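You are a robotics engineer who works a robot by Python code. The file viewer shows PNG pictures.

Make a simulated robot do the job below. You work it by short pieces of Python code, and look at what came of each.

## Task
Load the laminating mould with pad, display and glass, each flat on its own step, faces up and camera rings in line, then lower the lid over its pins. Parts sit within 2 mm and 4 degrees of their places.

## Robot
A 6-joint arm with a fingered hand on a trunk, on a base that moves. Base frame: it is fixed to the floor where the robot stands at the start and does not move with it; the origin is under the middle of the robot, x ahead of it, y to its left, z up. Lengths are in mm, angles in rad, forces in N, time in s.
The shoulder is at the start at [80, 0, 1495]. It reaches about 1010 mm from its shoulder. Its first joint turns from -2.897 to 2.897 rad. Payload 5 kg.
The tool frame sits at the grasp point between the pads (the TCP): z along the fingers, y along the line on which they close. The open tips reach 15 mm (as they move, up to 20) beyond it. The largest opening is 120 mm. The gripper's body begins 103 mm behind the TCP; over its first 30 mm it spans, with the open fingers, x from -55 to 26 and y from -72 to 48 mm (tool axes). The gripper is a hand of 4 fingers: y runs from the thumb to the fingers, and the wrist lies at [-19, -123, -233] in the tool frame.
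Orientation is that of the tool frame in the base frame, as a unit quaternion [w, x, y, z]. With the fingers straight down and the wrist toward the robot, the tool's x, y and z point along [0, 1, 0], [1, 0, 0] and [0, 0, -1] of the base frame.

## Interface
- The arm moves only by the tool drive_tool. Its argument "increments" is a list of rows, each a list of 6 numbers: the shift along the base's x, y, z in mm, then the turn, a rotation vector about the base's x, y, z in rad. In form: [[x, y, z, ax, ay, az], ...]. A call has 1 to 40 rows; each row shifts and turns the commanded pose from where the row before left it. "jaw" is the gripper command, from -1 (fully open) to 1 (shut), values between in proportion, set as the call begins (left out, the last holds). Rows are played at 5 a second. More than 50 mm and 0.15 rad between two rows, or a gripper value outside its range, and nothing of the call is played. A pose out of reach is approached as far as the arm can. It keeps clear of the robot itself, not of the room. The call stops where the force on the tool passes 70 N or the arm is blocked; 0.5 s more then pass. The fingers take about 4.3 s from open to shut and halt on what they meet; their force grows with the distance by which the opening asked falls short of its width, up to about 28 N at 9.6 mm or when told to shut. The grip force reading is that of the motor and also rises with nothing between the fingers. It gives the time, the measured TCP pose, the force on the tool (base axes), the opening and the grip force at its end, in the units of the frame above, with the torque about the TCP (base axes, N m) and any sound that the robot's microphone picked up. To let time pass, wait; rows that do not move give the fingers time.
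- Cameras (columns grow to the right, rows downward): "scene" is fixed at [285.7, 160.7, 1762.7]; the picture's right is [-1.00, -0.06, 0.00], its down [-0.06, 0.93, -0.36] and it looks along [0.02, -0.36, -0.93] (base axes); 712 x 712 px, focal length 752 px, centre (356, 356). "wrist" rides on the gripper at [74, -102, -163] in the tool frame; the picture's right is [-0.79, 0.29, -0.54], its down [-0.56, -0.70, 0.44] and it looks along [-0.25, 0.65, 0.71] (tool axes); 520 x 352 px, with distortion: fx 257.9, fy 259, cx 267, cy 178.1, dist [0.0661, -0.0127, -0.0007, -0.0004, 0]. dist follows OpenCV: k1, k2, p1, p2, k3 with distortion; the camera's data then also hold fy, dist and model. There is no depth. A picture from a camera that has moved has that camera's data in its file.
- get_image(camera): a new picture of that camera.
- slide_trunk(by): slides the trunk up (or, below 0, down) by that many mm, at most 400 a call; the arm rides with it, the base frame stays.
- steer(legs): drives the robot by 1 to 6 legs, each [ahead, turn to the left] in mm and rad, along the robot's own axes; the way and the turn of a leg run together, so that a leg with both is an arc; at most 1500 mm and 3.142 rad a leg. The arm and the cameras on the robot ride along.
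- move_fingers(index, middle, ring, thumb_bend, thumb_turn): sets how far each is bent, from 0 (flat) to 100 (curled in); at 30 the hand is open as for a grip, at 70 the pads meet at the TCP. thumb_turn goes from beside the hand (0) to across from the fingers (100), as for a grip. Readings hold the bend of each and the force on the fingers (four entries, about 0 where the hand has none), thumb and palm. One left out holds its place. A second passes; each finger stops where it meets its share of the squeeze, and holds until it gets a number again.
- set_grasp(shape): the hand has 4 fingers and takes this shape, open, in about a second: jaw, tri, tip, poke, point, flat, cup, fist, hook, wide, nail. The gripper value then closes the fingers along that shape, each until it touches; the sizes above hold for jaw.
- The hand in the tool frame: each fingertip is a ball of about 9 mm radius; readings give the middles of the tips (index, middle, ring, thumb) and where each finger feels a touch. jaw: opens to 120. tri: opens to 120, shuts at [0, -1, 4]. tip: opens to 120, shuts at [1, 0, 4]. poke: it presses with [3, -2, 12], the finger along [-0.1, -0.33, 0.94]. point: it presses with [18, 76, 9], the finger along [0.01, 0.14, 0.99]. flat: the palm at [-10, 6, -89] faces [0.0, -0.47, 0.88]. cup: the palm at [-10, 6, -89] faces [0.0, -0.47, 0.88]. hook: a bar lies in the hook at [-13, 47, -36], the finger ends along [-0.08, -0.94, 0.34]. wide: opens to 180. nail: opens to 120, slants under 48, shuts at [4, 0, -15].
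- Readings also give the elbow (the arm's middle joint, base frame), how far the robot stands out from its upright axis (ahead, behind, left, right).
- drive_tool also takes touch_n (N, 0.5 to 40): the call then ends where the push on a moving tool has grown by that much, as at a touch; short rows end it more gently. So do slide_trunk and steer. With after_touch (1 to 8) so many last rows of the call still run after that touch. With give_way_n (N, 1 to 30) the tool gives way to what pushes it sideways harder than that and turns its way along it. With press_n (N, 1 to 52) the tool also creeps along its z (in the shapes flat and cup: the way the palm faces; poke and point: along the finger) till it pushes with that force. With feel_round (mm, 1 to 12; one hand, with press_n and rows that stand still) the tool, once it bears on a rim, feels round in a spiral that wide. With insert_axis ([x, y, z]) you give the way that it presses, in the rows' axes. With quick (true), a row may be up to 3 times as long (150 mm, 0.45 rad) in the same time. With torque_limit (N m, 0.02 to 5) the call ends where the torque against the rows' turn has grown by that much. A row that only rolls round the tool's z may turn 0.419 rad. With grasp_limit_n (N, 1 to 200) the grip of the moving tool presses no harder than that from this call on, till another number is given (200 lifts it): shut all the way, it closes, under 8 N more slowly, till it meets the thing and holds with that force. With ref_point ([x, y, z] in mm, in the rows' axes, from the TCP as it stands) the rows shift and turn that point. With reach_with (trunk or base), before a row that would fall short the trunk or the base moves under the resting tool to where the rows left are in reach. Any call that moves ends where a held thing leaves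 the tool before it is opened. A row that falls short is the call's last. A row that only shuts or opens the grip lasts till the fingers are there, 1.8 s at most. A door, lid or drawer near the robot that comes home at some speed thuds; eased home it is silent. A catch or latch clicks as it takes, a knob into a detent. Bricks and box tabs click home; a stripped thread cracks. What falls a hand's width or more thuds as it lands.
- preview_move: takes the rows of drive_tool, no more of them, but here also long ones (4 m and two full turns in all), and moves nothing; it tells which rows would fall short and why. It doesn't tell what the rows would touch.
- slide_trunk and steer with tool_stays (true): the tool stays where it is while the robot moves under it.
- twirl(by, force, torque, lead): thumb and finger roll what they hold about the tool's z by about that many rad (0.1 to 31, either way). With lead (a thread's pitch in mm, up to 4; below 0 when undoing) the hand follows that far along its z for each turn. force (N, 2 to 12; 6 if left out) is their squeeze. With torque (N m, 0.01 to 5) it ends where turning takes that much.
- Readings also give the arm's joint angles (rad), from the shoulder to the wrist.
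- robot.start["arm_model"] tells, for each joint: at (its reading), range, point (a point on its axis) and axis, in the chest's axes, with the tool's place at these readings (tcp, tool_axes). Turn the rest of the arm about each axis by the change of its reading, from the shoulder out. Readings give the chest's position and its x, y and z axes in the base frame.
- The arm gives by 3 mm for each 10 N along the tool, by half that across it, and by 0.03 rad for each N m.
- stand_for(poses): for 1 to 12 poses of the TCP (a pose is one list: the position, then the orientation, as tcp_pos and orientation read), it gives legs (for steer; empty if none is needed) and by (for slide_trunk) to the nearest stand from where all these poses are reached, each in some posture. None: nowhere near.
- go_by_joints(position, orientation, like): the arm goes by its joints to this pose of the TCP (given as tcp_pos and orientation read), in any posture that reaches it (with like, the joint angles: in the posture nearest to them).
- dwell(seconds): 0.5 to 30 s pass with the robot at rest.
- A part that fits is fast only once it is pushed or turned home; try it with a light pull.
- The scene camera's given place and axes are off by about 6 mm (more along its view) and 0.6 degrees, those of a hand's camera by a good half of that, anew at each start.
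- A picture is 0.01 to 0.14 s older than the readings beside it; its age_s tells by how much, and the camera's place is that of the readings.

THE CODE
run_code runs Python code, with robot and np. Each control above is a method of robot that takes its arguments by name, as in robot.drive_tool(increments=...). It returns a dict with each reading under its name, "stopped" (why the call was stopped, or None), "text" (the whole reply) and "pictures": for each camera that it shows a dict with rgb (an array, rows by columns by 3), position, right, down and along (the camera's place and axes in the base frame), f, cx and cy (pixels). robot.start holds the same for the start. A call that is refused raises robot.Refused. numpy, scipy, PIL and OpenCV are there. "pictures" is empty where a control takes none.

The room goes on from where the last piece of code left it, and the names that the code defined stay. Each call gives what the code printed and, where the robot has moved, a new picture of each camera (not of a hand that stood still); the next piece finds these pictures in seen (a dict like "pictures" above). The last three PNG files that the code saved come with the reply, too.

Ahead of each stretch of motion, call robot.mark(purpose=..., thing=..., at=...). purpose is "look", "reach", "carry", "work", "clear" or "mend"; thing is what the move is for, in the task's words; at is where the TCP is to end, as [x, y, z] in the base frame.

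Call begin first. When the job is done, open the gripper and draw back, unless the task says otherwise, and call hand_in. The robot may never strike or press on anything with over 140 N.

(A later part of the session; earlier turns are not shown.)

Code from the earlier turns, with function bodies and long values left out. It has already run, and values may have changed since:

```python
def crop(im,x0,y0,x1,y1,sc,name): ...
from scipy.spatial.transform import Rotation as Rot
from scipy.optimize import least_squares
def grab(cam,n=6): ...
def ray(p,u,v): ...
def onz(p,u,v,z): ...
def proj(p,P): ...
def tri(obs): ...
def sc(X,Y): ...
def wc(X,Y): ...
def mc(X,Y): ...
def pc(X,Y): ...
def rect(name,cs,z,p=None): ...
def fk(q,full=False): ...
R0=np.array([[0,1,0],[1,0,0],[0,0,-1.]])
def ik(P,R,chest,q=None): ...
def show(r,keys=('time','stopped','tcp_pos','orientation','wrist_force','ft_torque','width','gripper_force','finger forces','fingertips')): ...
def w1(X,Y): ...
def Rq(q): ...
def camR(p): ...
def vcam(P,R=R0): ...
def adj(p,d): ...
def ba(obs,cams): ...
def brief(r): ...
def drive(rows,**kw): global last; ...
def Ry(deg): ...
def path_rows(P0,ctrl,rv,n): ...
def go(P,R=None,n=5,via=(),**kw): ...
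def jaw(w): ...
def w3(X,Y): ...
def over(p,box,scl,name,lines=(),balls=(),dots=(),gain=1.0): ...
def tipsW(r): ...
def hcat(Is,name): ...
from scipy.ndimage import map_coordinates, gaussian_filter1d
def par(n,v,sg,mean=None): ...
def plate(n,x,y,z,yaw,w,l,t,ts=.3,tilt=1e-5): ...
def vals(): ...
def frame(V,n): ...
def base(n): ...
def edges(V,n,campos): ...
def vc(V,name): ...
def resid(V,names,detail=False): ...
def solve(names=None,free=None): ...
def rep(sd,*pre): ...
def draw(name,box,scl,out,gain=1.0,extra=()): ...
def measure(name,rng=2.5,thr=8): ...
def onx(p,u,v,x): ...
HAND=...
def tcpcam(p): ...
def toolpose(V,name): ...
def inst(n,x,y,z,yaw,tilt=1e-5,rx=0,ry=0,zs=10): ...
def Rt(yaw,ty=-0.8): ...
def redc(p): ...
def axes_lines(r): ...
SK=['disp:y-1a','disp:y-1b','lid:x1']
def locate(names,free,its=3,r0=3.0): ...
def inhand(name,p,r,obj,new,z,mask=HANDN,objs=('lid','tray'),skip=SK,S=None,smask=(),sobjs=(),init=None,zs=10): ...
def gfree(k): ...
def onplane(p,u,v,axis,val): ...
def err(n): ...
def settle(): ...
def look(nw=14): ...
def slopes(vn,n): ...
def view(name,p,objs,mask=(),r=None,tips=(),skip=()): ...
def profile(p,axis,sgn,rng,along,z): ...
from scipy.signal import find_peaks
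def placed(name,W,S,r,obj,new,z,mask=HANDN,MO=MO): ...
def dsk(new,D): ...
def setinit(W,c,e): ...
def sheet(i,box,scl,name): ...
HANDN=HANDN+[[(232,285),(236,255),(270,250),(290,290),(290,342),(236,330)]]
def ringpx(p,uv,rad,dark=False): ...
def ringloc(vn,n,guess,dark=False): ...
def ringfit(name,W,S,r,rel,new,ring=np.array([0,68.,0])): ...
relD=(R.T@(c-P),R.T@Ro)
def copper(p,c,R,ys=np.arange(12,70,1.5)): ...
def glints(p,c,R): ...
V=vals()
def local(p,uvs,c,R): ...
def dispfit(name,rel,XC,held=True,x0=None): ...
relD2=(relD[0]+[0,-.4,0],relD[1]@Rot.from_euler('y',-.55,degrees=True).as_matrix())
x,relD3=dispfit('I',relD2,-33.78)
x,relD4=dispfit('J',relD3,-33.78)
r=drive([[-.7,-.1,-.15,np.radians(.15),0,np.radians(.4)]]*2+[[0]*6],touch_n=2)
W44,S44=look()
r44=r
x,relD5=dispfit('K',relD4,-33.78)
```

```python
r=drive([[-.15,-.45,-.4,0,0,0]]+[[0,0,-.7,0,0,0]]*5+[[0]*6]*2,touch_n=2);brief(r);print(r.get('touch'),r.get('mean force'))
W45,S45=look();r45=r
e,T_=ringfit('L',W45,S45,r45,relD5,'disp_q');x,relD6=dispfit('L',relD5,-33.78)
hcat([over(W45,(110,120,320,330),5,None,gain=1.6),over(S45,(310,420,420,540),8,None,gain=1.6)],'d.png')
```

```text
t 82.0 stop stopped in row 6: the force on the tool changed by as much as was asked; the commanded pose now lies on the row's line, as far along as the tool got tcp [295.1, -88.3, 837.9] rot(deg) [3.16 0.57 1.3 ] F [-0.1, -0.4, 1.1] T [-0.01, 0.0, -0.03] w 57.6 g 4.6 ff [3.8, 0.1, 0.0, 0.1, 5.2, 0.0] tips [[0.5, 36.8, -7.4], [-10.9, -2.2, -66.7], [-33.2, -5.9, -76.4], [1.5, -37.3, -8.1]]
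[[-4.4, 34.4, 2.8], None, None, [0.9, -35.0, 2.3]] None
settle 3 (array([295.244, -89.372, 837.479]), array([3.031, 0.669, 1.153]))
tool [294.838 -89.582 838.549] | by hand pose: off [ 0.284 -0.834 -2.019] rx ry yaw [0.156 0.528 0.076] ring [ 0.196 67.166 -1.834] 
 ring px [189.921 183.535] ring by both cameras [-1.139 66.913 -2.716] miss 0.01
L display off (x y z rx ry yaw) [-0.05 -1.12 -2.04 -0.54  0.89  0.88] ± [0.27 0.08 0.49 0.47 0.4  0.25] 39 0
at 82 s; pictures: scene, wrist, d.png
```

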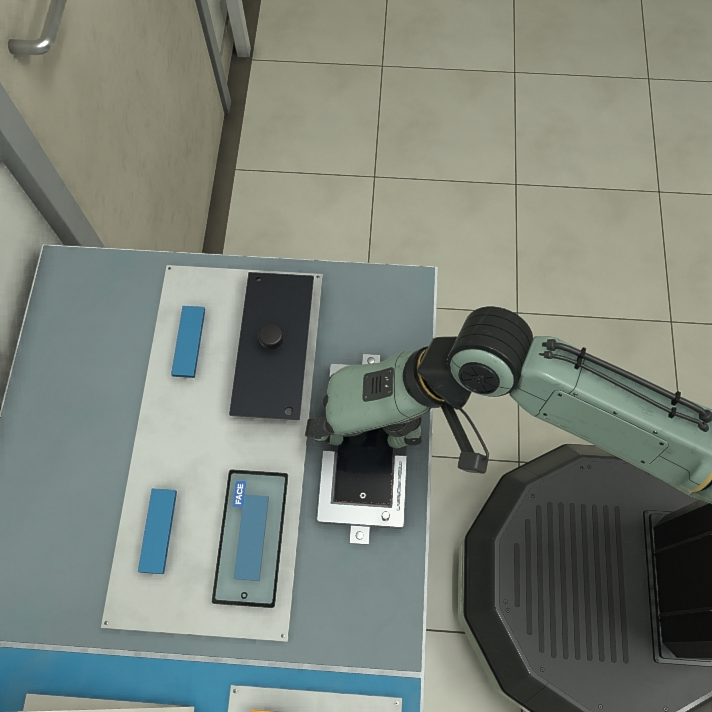

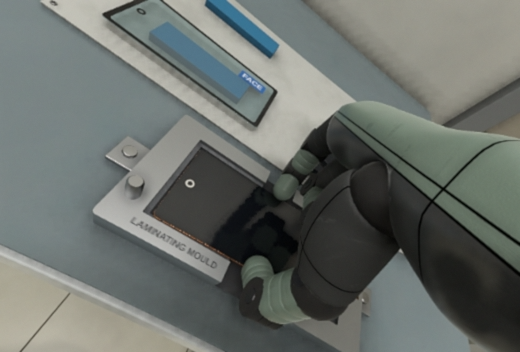

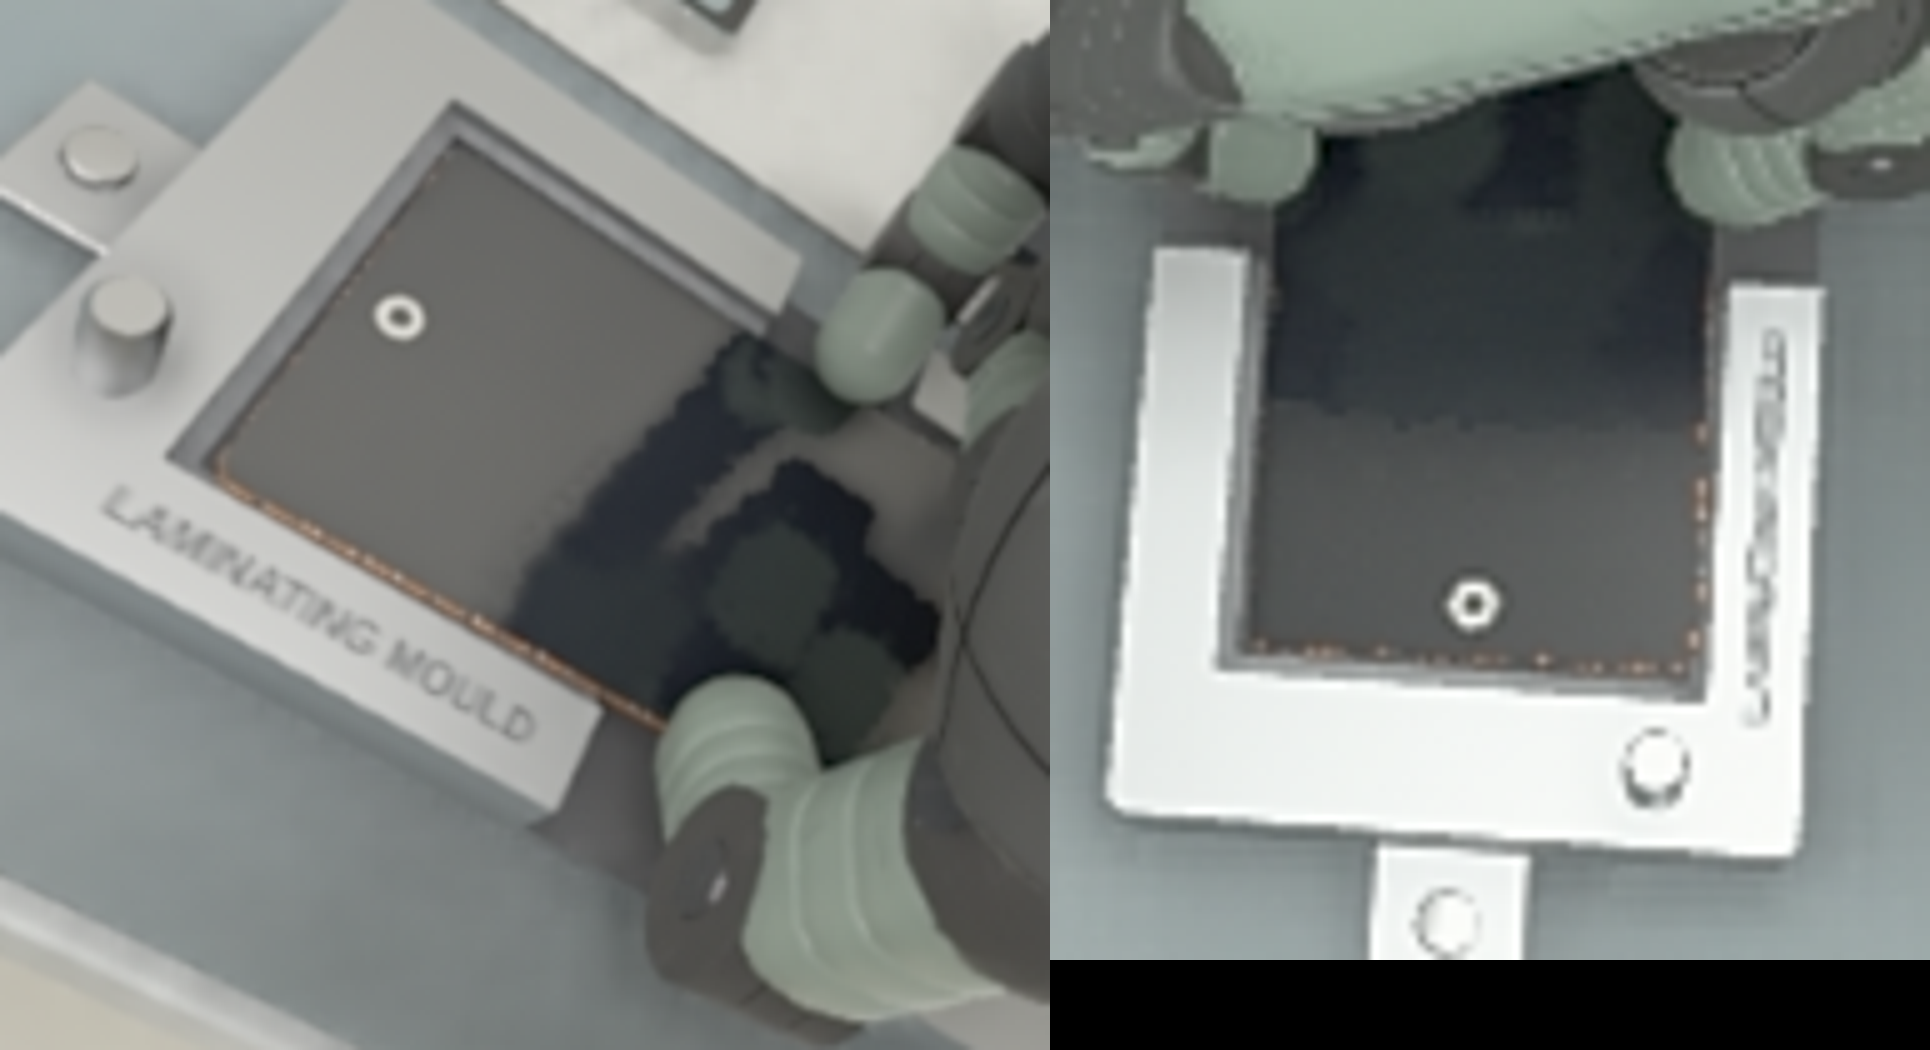

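```python
r=drive([[0,.4,0,0,np.radians(-.1),np.radians(-.25)]]*3+[[0]*6]*2,touch_n=4);brief(r);print(r.get('touch'),r.get('mean force'))
W46,S46=look();r46=r
e,T_=ringfit('M',W46,S46,r46,relD6,'disp_q');x,relD7=dispfit('M',relD6,-33.78)
hcat([over(W46,(110,120,320,330),5,None,gain=1.6),over(S46,(310,420,420,540),8,None,gain=1.6)],'d.png')
```

```text
t 83.1 stop None tcp [296.0, -88.9, 838.2] rot(deg) [3.16 0.24 0.73] F [0.3, -0.3, -0.4] T [0.02, -0.02, 0.01] w 57.6 g 5.2 ff [3.7, 0.1, 0.0, 0.0, 4.1, 0.1] tips [[0.5, 36.8, -7.4], [-10.9, -2.2, -66.7], [-33.2, -5.9, -76.4], [1.5, -37.3, -8.1]]
[[-5.1, 33.5, 1.7], None, None, [0.1, -35.3, 3.0]] [0.01, 0.26, -0.05]
settle 3 (array([296.573, -87.882, 837.43 ]), array([3.093, 0.251, 0.662]))
tool [294.966 -88.698 838.208] | by hand pose: off [ 0.092 -0.237 -2.377] rx ry yaw [-0.506  0.549  0.339] ring [-0.317 67.759 -2.977] 
 ring px [189.951 183.412] ring by both cameras [-0.508 67.79  -2.573] miss 0.05
M display off (x y z rx ry yaw) [ 0.04 -0.25 -2.36 -0.18  0.68  0.45] ± [0.26 0.07 0.49 0.46 0.32 0.24] 39 0
at 83 s; pictures: scene, wrist, d.png
```

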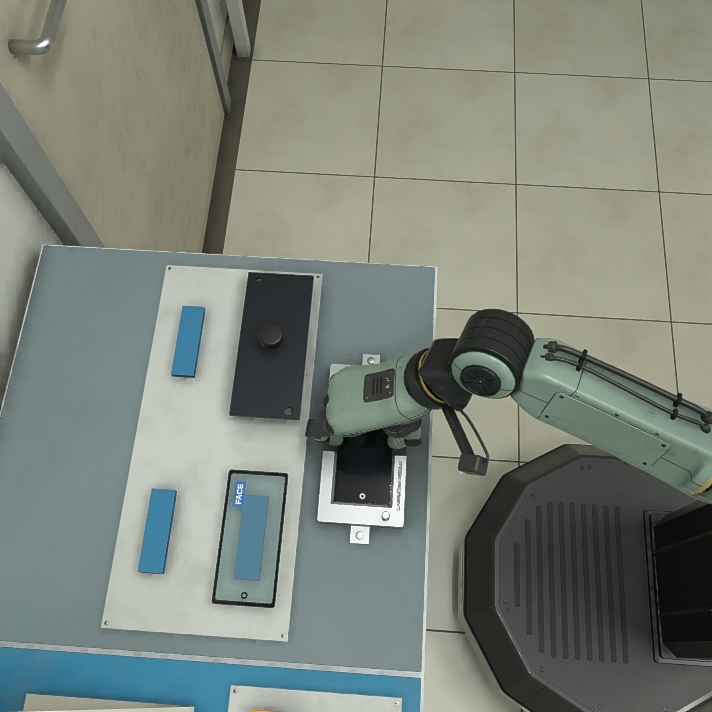

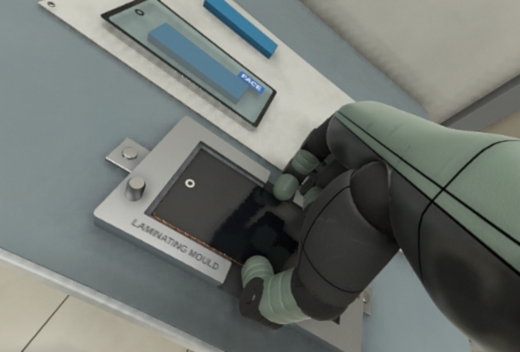

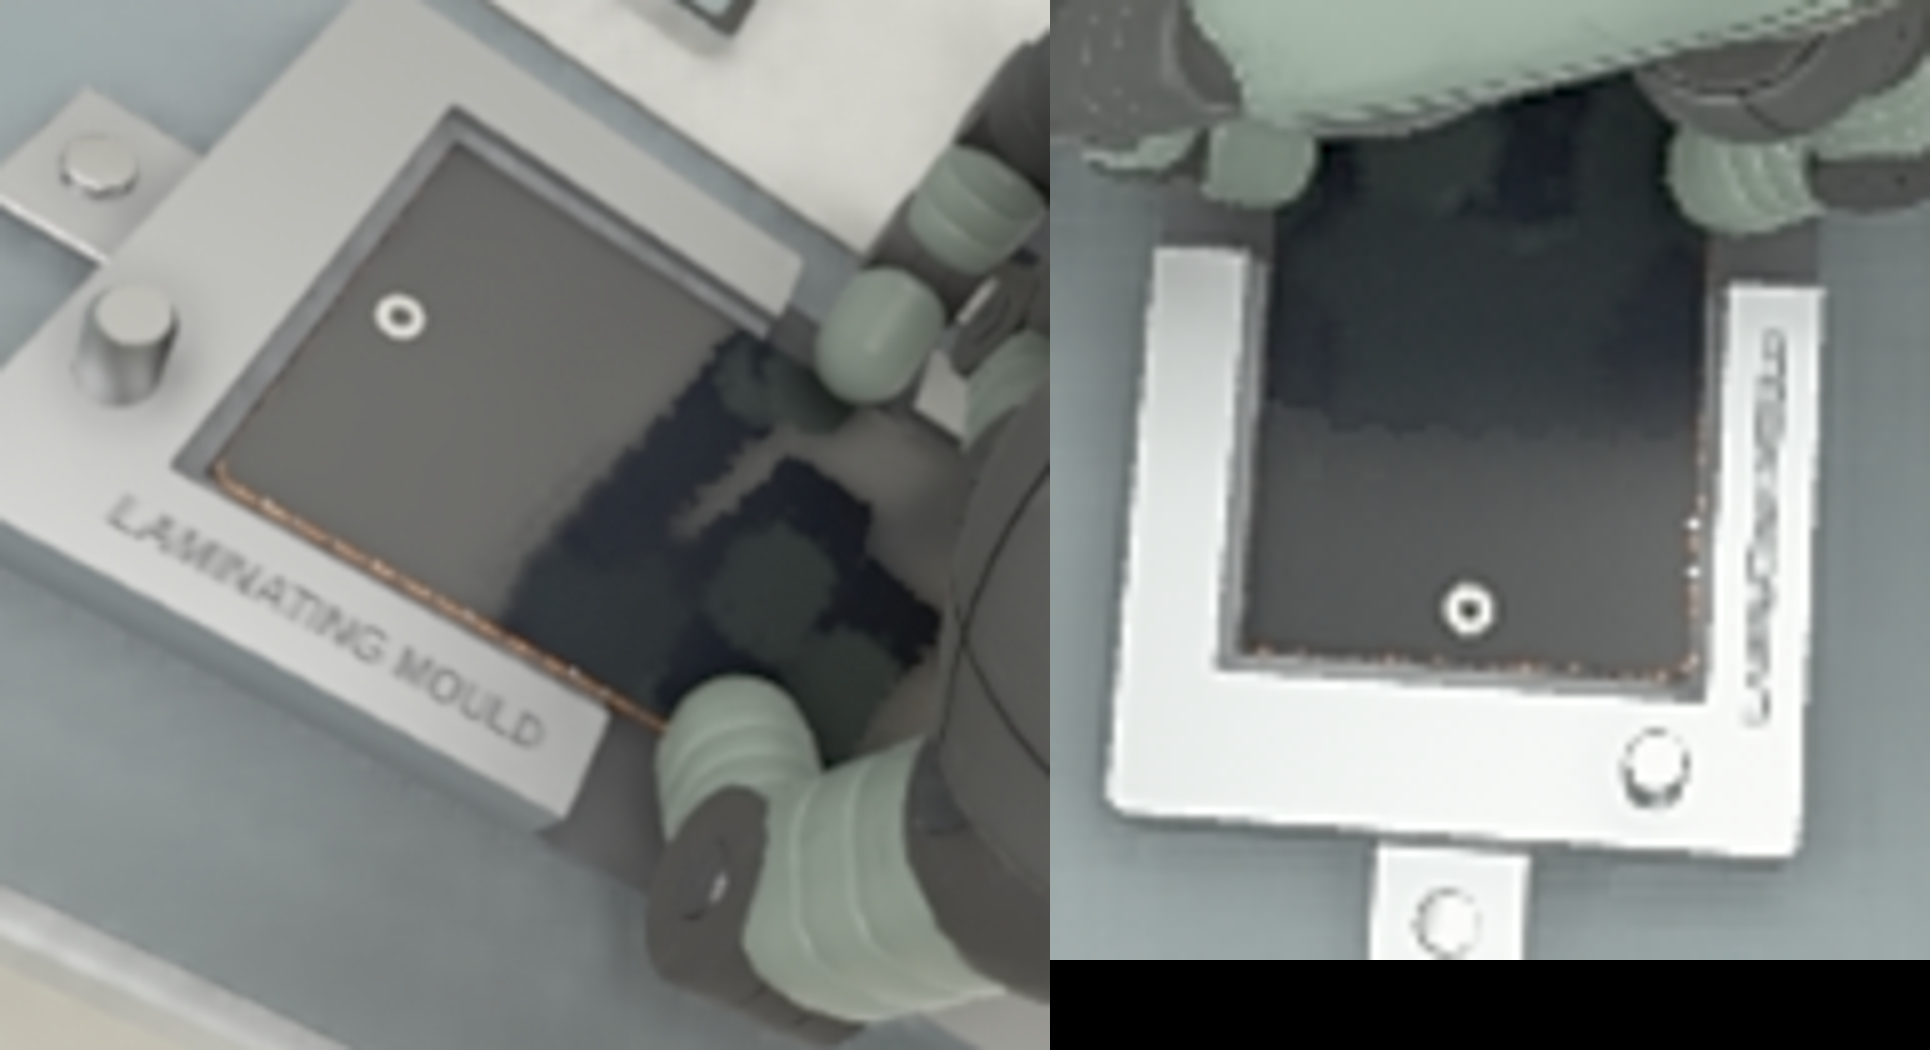

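```python
r=drive([[0,.05,-.3,0,0,np.radians(-.35)]]+[[0,0,-.55,0,0,0]]*4+[[0]*6]*2,touch_n=2.5);brief(r);print(r.get('touch'),r.get('mean force'))
W47,S47=look();r47=r
e,T_=ringfit('N',W47,S47,r47,relD7,'disp_q');x,relD8=dispfit('N',relD7,-33.78)
hcat([over(W47,(110,120,320,330),5,None,gain=1.6),over(S47,(310,420,420,540),8,None,gain=1.6)],'d.png')
```

```text
t 84.7 stop None tcp [295.0, -87.6, 836.6] rot(deg) [3.16 0.24 0.24] F [0.2, 1.0, 0.3] T [0.01, 0.03, 0.0] w 57.6 g 5.1 ff [3.9, 0.0, 0.0, 0.0, 4.2, 0.1] tips [[0.5, 36.8, -7.4], [-10.9, -2.2, -66.7], [-33.2, -5.9, -76.4], [1.5, -37.3, -8.1]]
[[-5.1, 33.9, 0.9], None, None, [-0.4, -34.5, 2.8]] [0.24, -0.18, -0.34]
settle 3 (array([296.193, -87.835, 837.105]), array([3.172, 0.256, 0.111]))
tool [295.051 -88.708 837.051] | by hand pose: off [ 0.138 -0.261 -3.514] rx ry yaw [-0.148  0.696 -0.049] ring [ 0.195 67.739 -3.689] 
 ring px [189.938 183.55 ] ring by both cameras [ 0.239 67.773 -3.991] miss 0.02
N display off (x y z rx ry yaw) [ 0.2  -0.28 -3.52 -0.38  0.82 -0.05] ± [0.26 0.07 0.49 0.46 0.32 0.24] 39 0
at 85 s; pictures: scene, wrist, d.png
```

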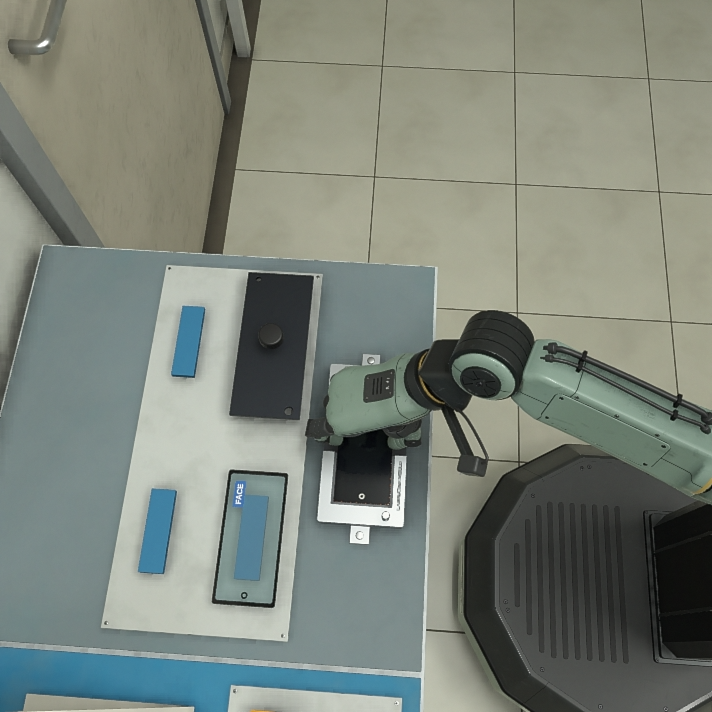

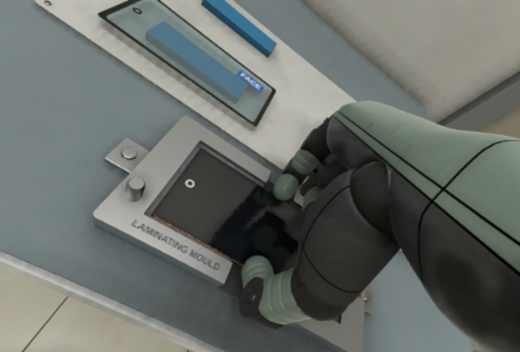

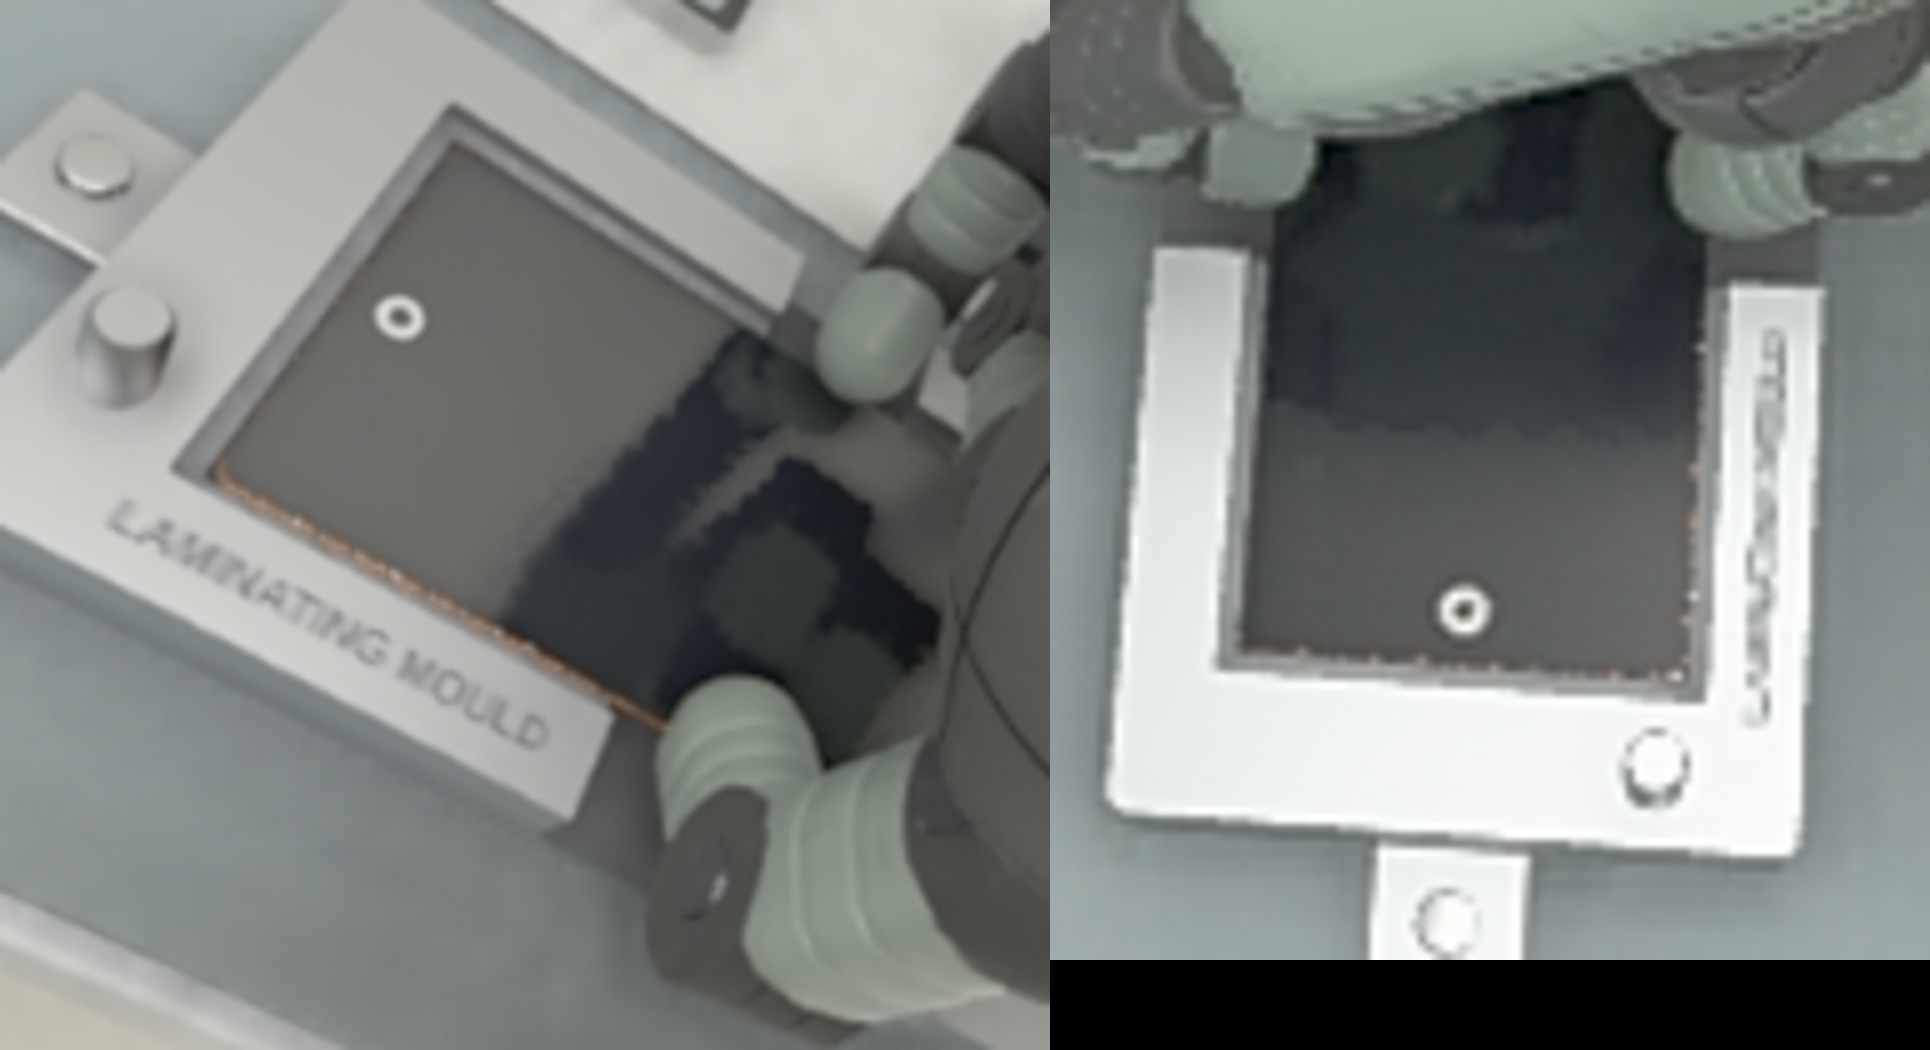

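```python
r=drive([[0]*6]*4,jaw=jaw(63.3));brief(r);print(r.get('touch'),r.get('mean force'))
W48,S48=look();r48=r
e,T_=ringfit('O',W48,S48,r48,relD8,'disp_q');x,_=dispfit('O',relD8,-33.78,held=False,x0=[0,0,-4,0,0,0])
hcat([over(W48,(110,120,320,330),5,None,gain=1.6),over(S48,(310,420,420,540),8,None,gain=1.6)],'d.png')
```

```text
t 86.3 stop None tcp [295.1, -87.6, 836.5] rot(deg) [3.16 0.24 0.16] F [0.3, -0.4, 3.0] T [-0.02, 0.01, -0.01] w 63.9 g 0.0 ff [2.1, 0.1, 0.0, 0.0, 2.7, 0.1] tips [[1.0, 40.1, -2.0], [-10.9, -2.2, -66.7], [-33.2, -5.9, -76.4], [-0.5, -41.0, -3.3]]
[[1.0, 33.9, 1.7], None, None, [-0.8, -34.6, 1.8]] [0.11, -0.33, 1.59]
settle 3 (array([296.31 , -87.889, 836.936]), array([3.158, 0.248, 0.104]))
tool [295.253 -88.75  836.86 ] | by hand pose: off [ 0.406 -0.321 -3.714] rx ry yaw [-0.39   0.811 -0.051] ring [ 0.46  67.678 -4.177] 
 ring px [189.758 183.871] ring by both cameras [ 0.232 67.705 -4.35 ] miss 0.01
O display off (x y z rx ry yaw) [ 0.23 -0.35 -4.15 -0.16  0.62 -0.01] ± [0.73 0.07 1.73 1.46 0.46 0.63] 39 0
at 86 s; pictures: scene, wrist, d.png
```

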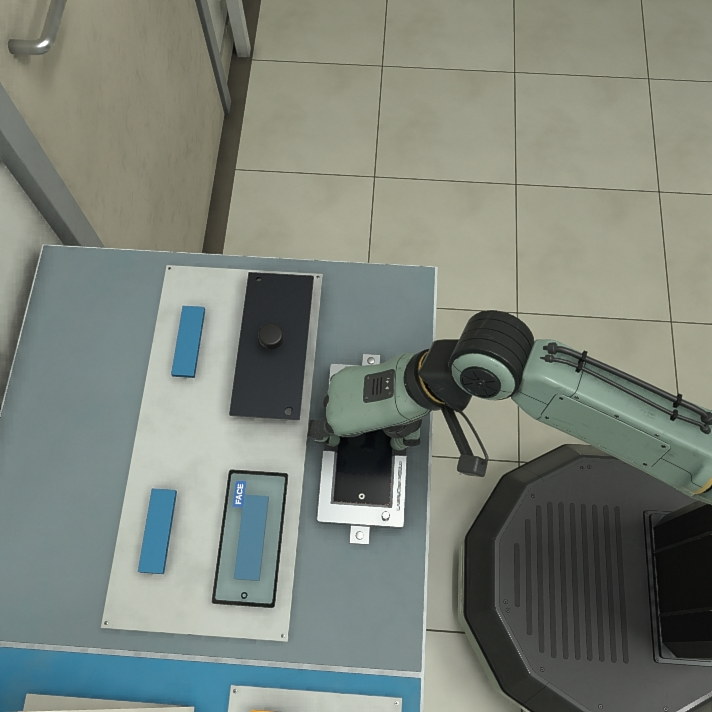

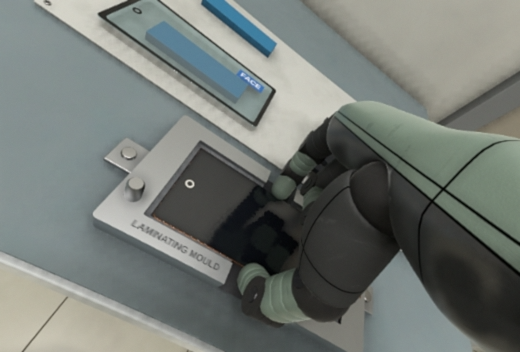

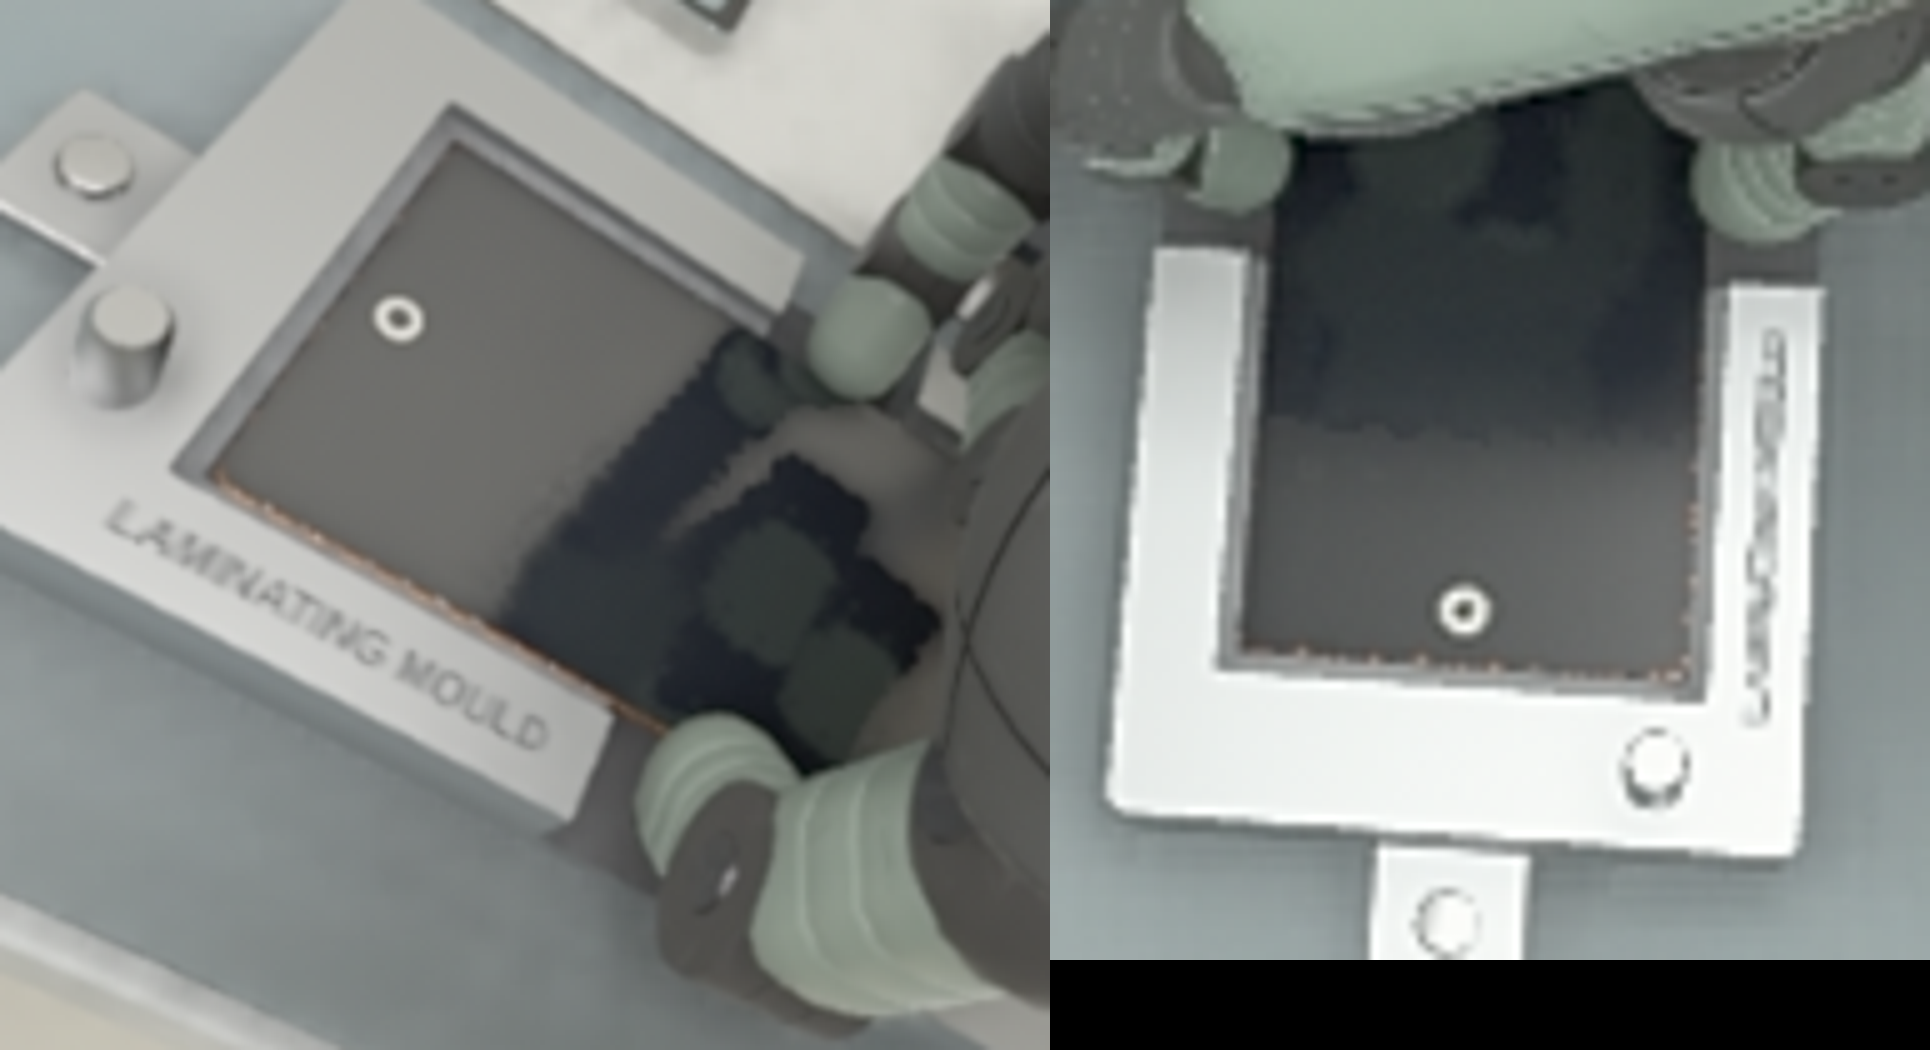

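```python
V=vals();P,R=toolpose(V,'WO')
robot.mark(purpose="clear",thing="display",at=[295,-88,858])
r=drive([[0,0,3,0,0,0],[0,0,7,0,0,0],[0,0,11,0,0,0]]);brief(r)
tgt=np.array([V['glass.x']-.3,V['glass.y']-1.5,852])
robot.mark(purpose="reach",thing="glass",at=[float(tgt[0]),float(tgt[1]),840.5])
Rg=Rot.from_euler('xyz',[2,.3,V['glass.yaw']],degrees=True).as_matrix()@R0
P=P+[0,0,20.5]
r=drive(path_rows(P,[P+[15,15,15],tgt+[-10,-10,22],tgt],Rot.from_matrix(Rg@R.T).as_rotvec(),10));brief(r)
W49,S49=look();r49=r
view('WP',W49,['glass','tray'],mask=HAND+HANDN,r=r49);sd=locate(['WP'],[]);V=vals();P,R=toolpose(V,'WP');print(P,R.T@(frame(V,'glass')[0]-P),resid(V,['WP'],True))
hcat([draw('WP',(120,120,360,345),5,None,gain=1.3),over(S49,(300,340,430,560),5,None,gain=1.3)],'d.png')
```

```text
t 87.4 stop None tcp [297.0, -87.9, 858.0] rot(deg) [3.16 0.24 0.24] F [0.2, 0.1, -0.3] T [0.0, -0.03, 0.01] w 63.1 g 0.0 ff [0.0, 0.0, 0.0, 0.0, 0.1, 0.0] tips [[-0.4, 40.5, -2.8], [-11.1, -4.5, -58.9], [-33.0, -8.2, -69.4], [-0.5, -41.0, -3.3]]
t 89.9 stop None tcp [423.4, 37.8, 851.0] rot(deg) [1.78 0.32 0.  ] F [0.5, 0.5, 1.0] T [0.03, -0.06, 0.02] w 63.2 g 0.0 ff [0.1, 0.0, 0.1, 0.0, 0.0, 0.0] tips [[-0.4, 40.5, -2.8], [-10.9, -4.7, -56.3], [-32.5, -8.2, -65.6], [0.4, -42.7, -3.2]]
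settle 3 (array([423.068,  38.26 , 849.532]), array([1.723, 0.291, 0.003]))
[422.977  37.758 850.54 ] [ 0.186  1.992 12.445] [('WP', 'glass', 'x1', 31, np.float64(0.18), np.float64(0.07)), ('WP', 'glass', 'y1', 42, np.float64(-0.03), np.float64(0.04)), ('WP', 'glass', 'x-1', 25, np.float64(-0.08), np.float64(0.08)), ('WP', 'tray', 'x1', 15, np.float64(-0.16), np.float64(0.13)), ('WP', 'tray', 'y1', 60, np.float64(0.02), np.float64(0.06)), ('WP', 'tray', 'x-1', 16, np.float64(0.14), np.float64(0.14))]
at 90 s; pictures: scene, wrist, d.png
```

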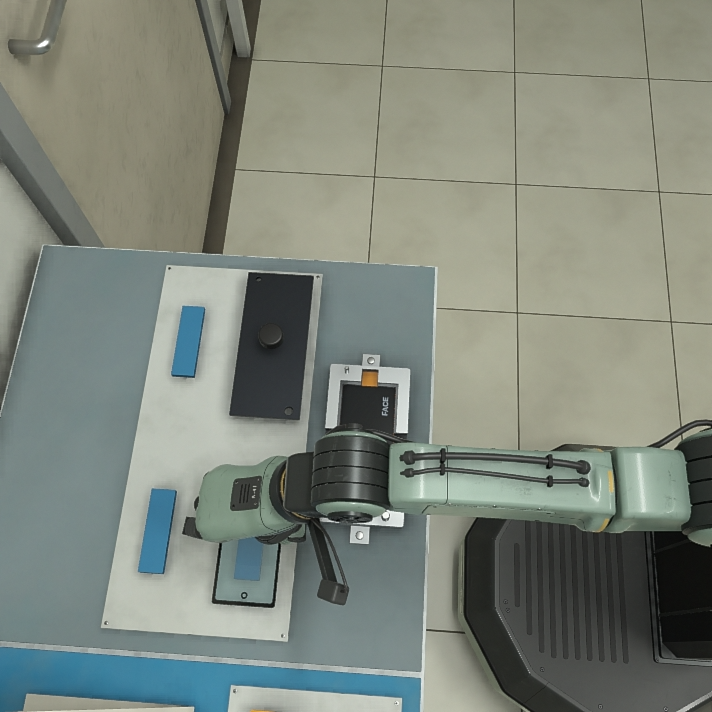

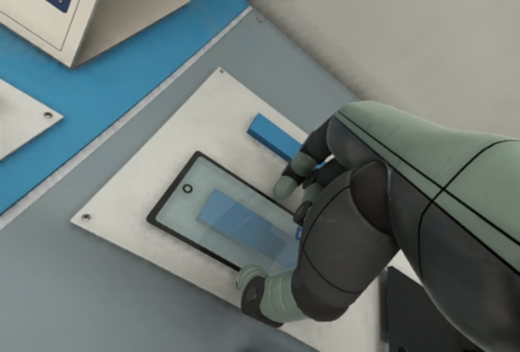

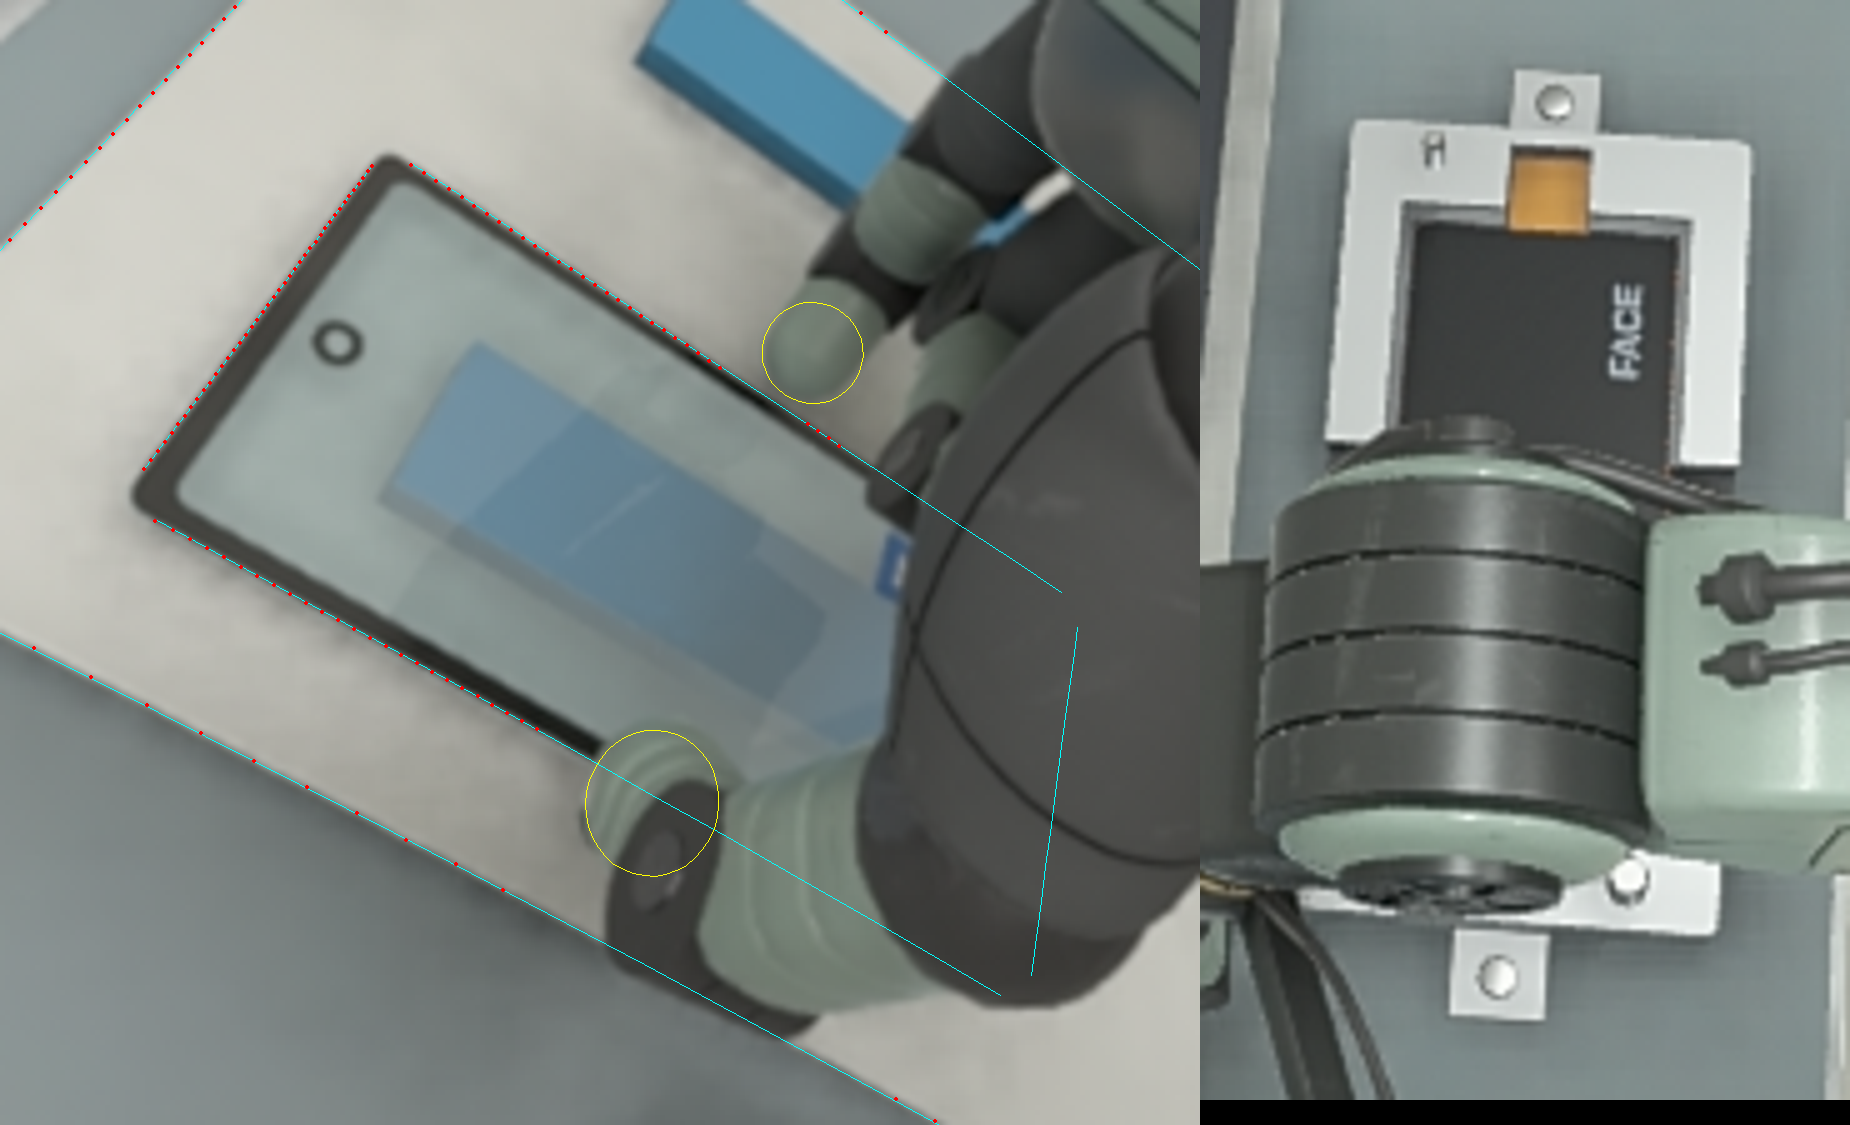

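```python
r=drive([[1.2,-.1,-1.5,0,0,0],[.8,0,-2,0,0,0],[0,0,-1.3,0,0,0]]);brief(r)
W50,S50=look(10);r50=r
view('WQ',W50,['glass','tray'],mask=HAND+HANDN,r=r50);sd=locate(['WQ'],[]);V=vals();P,R=toolpose(V,'WQ');h=R.T@(frame(V,'glass')[0]-P);print(P,h)
GO=dict(objs=('tray',),skip=SK,mask=HAND+HANDN,smask=[[(150,430),(400,430),(400,625),(300,625),(300,552),(150,552)]])
if abs(h[1])<1.2:
    dz=h[2]-3.7+.3
    r=drive([[0,0,-dz/5,0,0,0]]*5+[[0]*6]*2,touch_n=2);brief(r);print(r.get('touch'),r.get('mean force'))
    W51,S51=look(10);r51=r
    rel=inhand('R',W51,r51,'glass','glass_b',0,init=setinit(W51,frame(V,'glass')[0],[0,0,.13]),S=S51,**GO)
    hcat([over(p,(135,130,350,345),4,None,gain=1.3) for p in (W50,W51)],'d.png')
```

```text
t 90.8 stop None tcp [426.3, 37.0, 847.5] rot(deg) [1.86 0.24 0.  ] F [0.0, 0.3, -1.0] T [0.01, 0.03, 0.01] w 63.2 g 0.1 ff [0.0, 0.0, 0.0, 0.0, 0.0, 0.0] tips [[-0.4, 40.5, -2.8], [-10.9, -4.7, -56.3], [-32.5, -8.2, -65.6], [0.4, -42.7, -3.2]]
settle 3 (array([427.383,  36.664, 846.523]), array([1.691, 0.205, 0.058]))
[426.222  36.86  847.741] [ 1.167 -1.287  9.693]
at 91 s; pictures: scene, wrist
```

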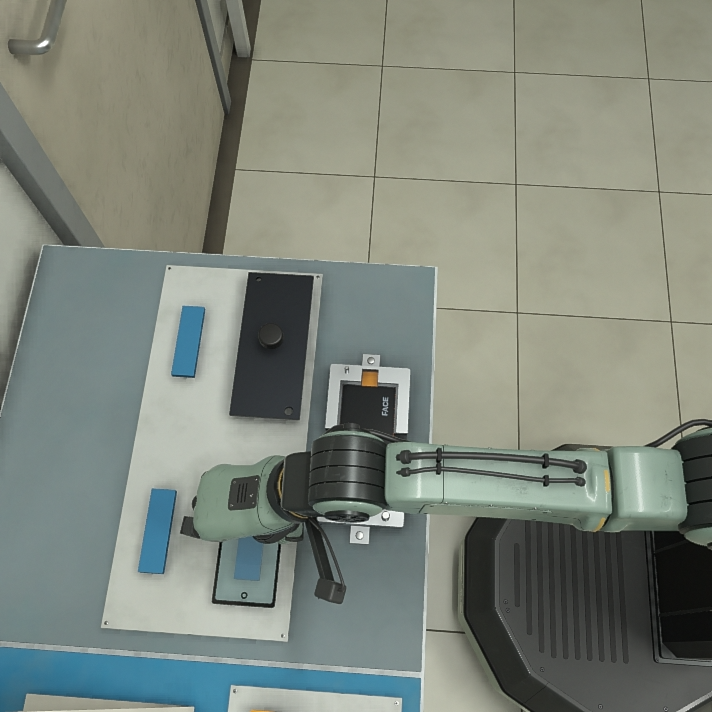

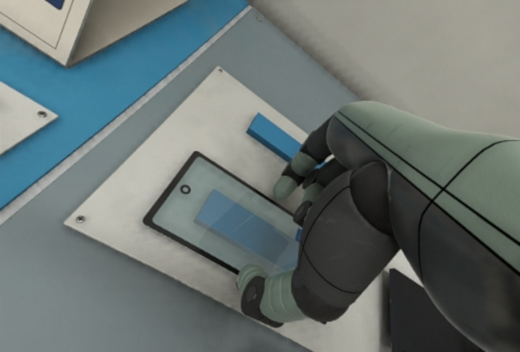

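```python
r=drive([[-.8,.1,-1.2,0,0,0],[0,0,-1.2,0,0,0],[0,0,-1,0,0,0],[0,0,-1,0,0,0],[0,0,-.8,0,0,0]]+[[0]*6]*2,touch_n=2);brief(r);print(r.get('touch'),r.get('mean force'))
W51,S51=look(10);r51=r
rel=inhand('R',W51,r51,'glass','glass_b',0,init=setinit(W51,frame(V,'glass')[0],[0,0,.13]),S=S51,**GO)
hcat([over(p,(135,130,350,345),4,None,gain=1.3) for p in (W50,W51)],'d.png')
```

```text
t 92.4 stop None tcp [424.9, 38.6, 841.8] rot(deg) [1.86 0.24 0.  ] F [0.4, 0.5, 0.5] T [0.0, 0.05, 0.03] w 63.2 g 0.0 ff [0.2, 0.0, 0.0, 0.1, 0.1, 0.1] tips [[0.7, 41.1, -3.2], [-10.9, -4.7, -56.3], [-32.5, -8.2, -65.6], [0.4, -42.7, -3.2]]
None [0.4, -0.29, 0.87]
settle 3 (array([426.668,  37.335, 842.465]), array([1.716, 0.22 , 0.002]))
glass_b. x=424.92±0.22 y=38.38±0.10 z=837.76±0.59 yaw=0.12±0.20 rx=-0.06292±0.5 ry=0.04147±0.3
tool [425.018  37.832 841.765] [1.735 0.297 0.001] in hand [ 0.422 -0.081  4.019] [-1.799 -0.252  0.12 ]
at 92 s; pictures: scene, wrist, d.png
```

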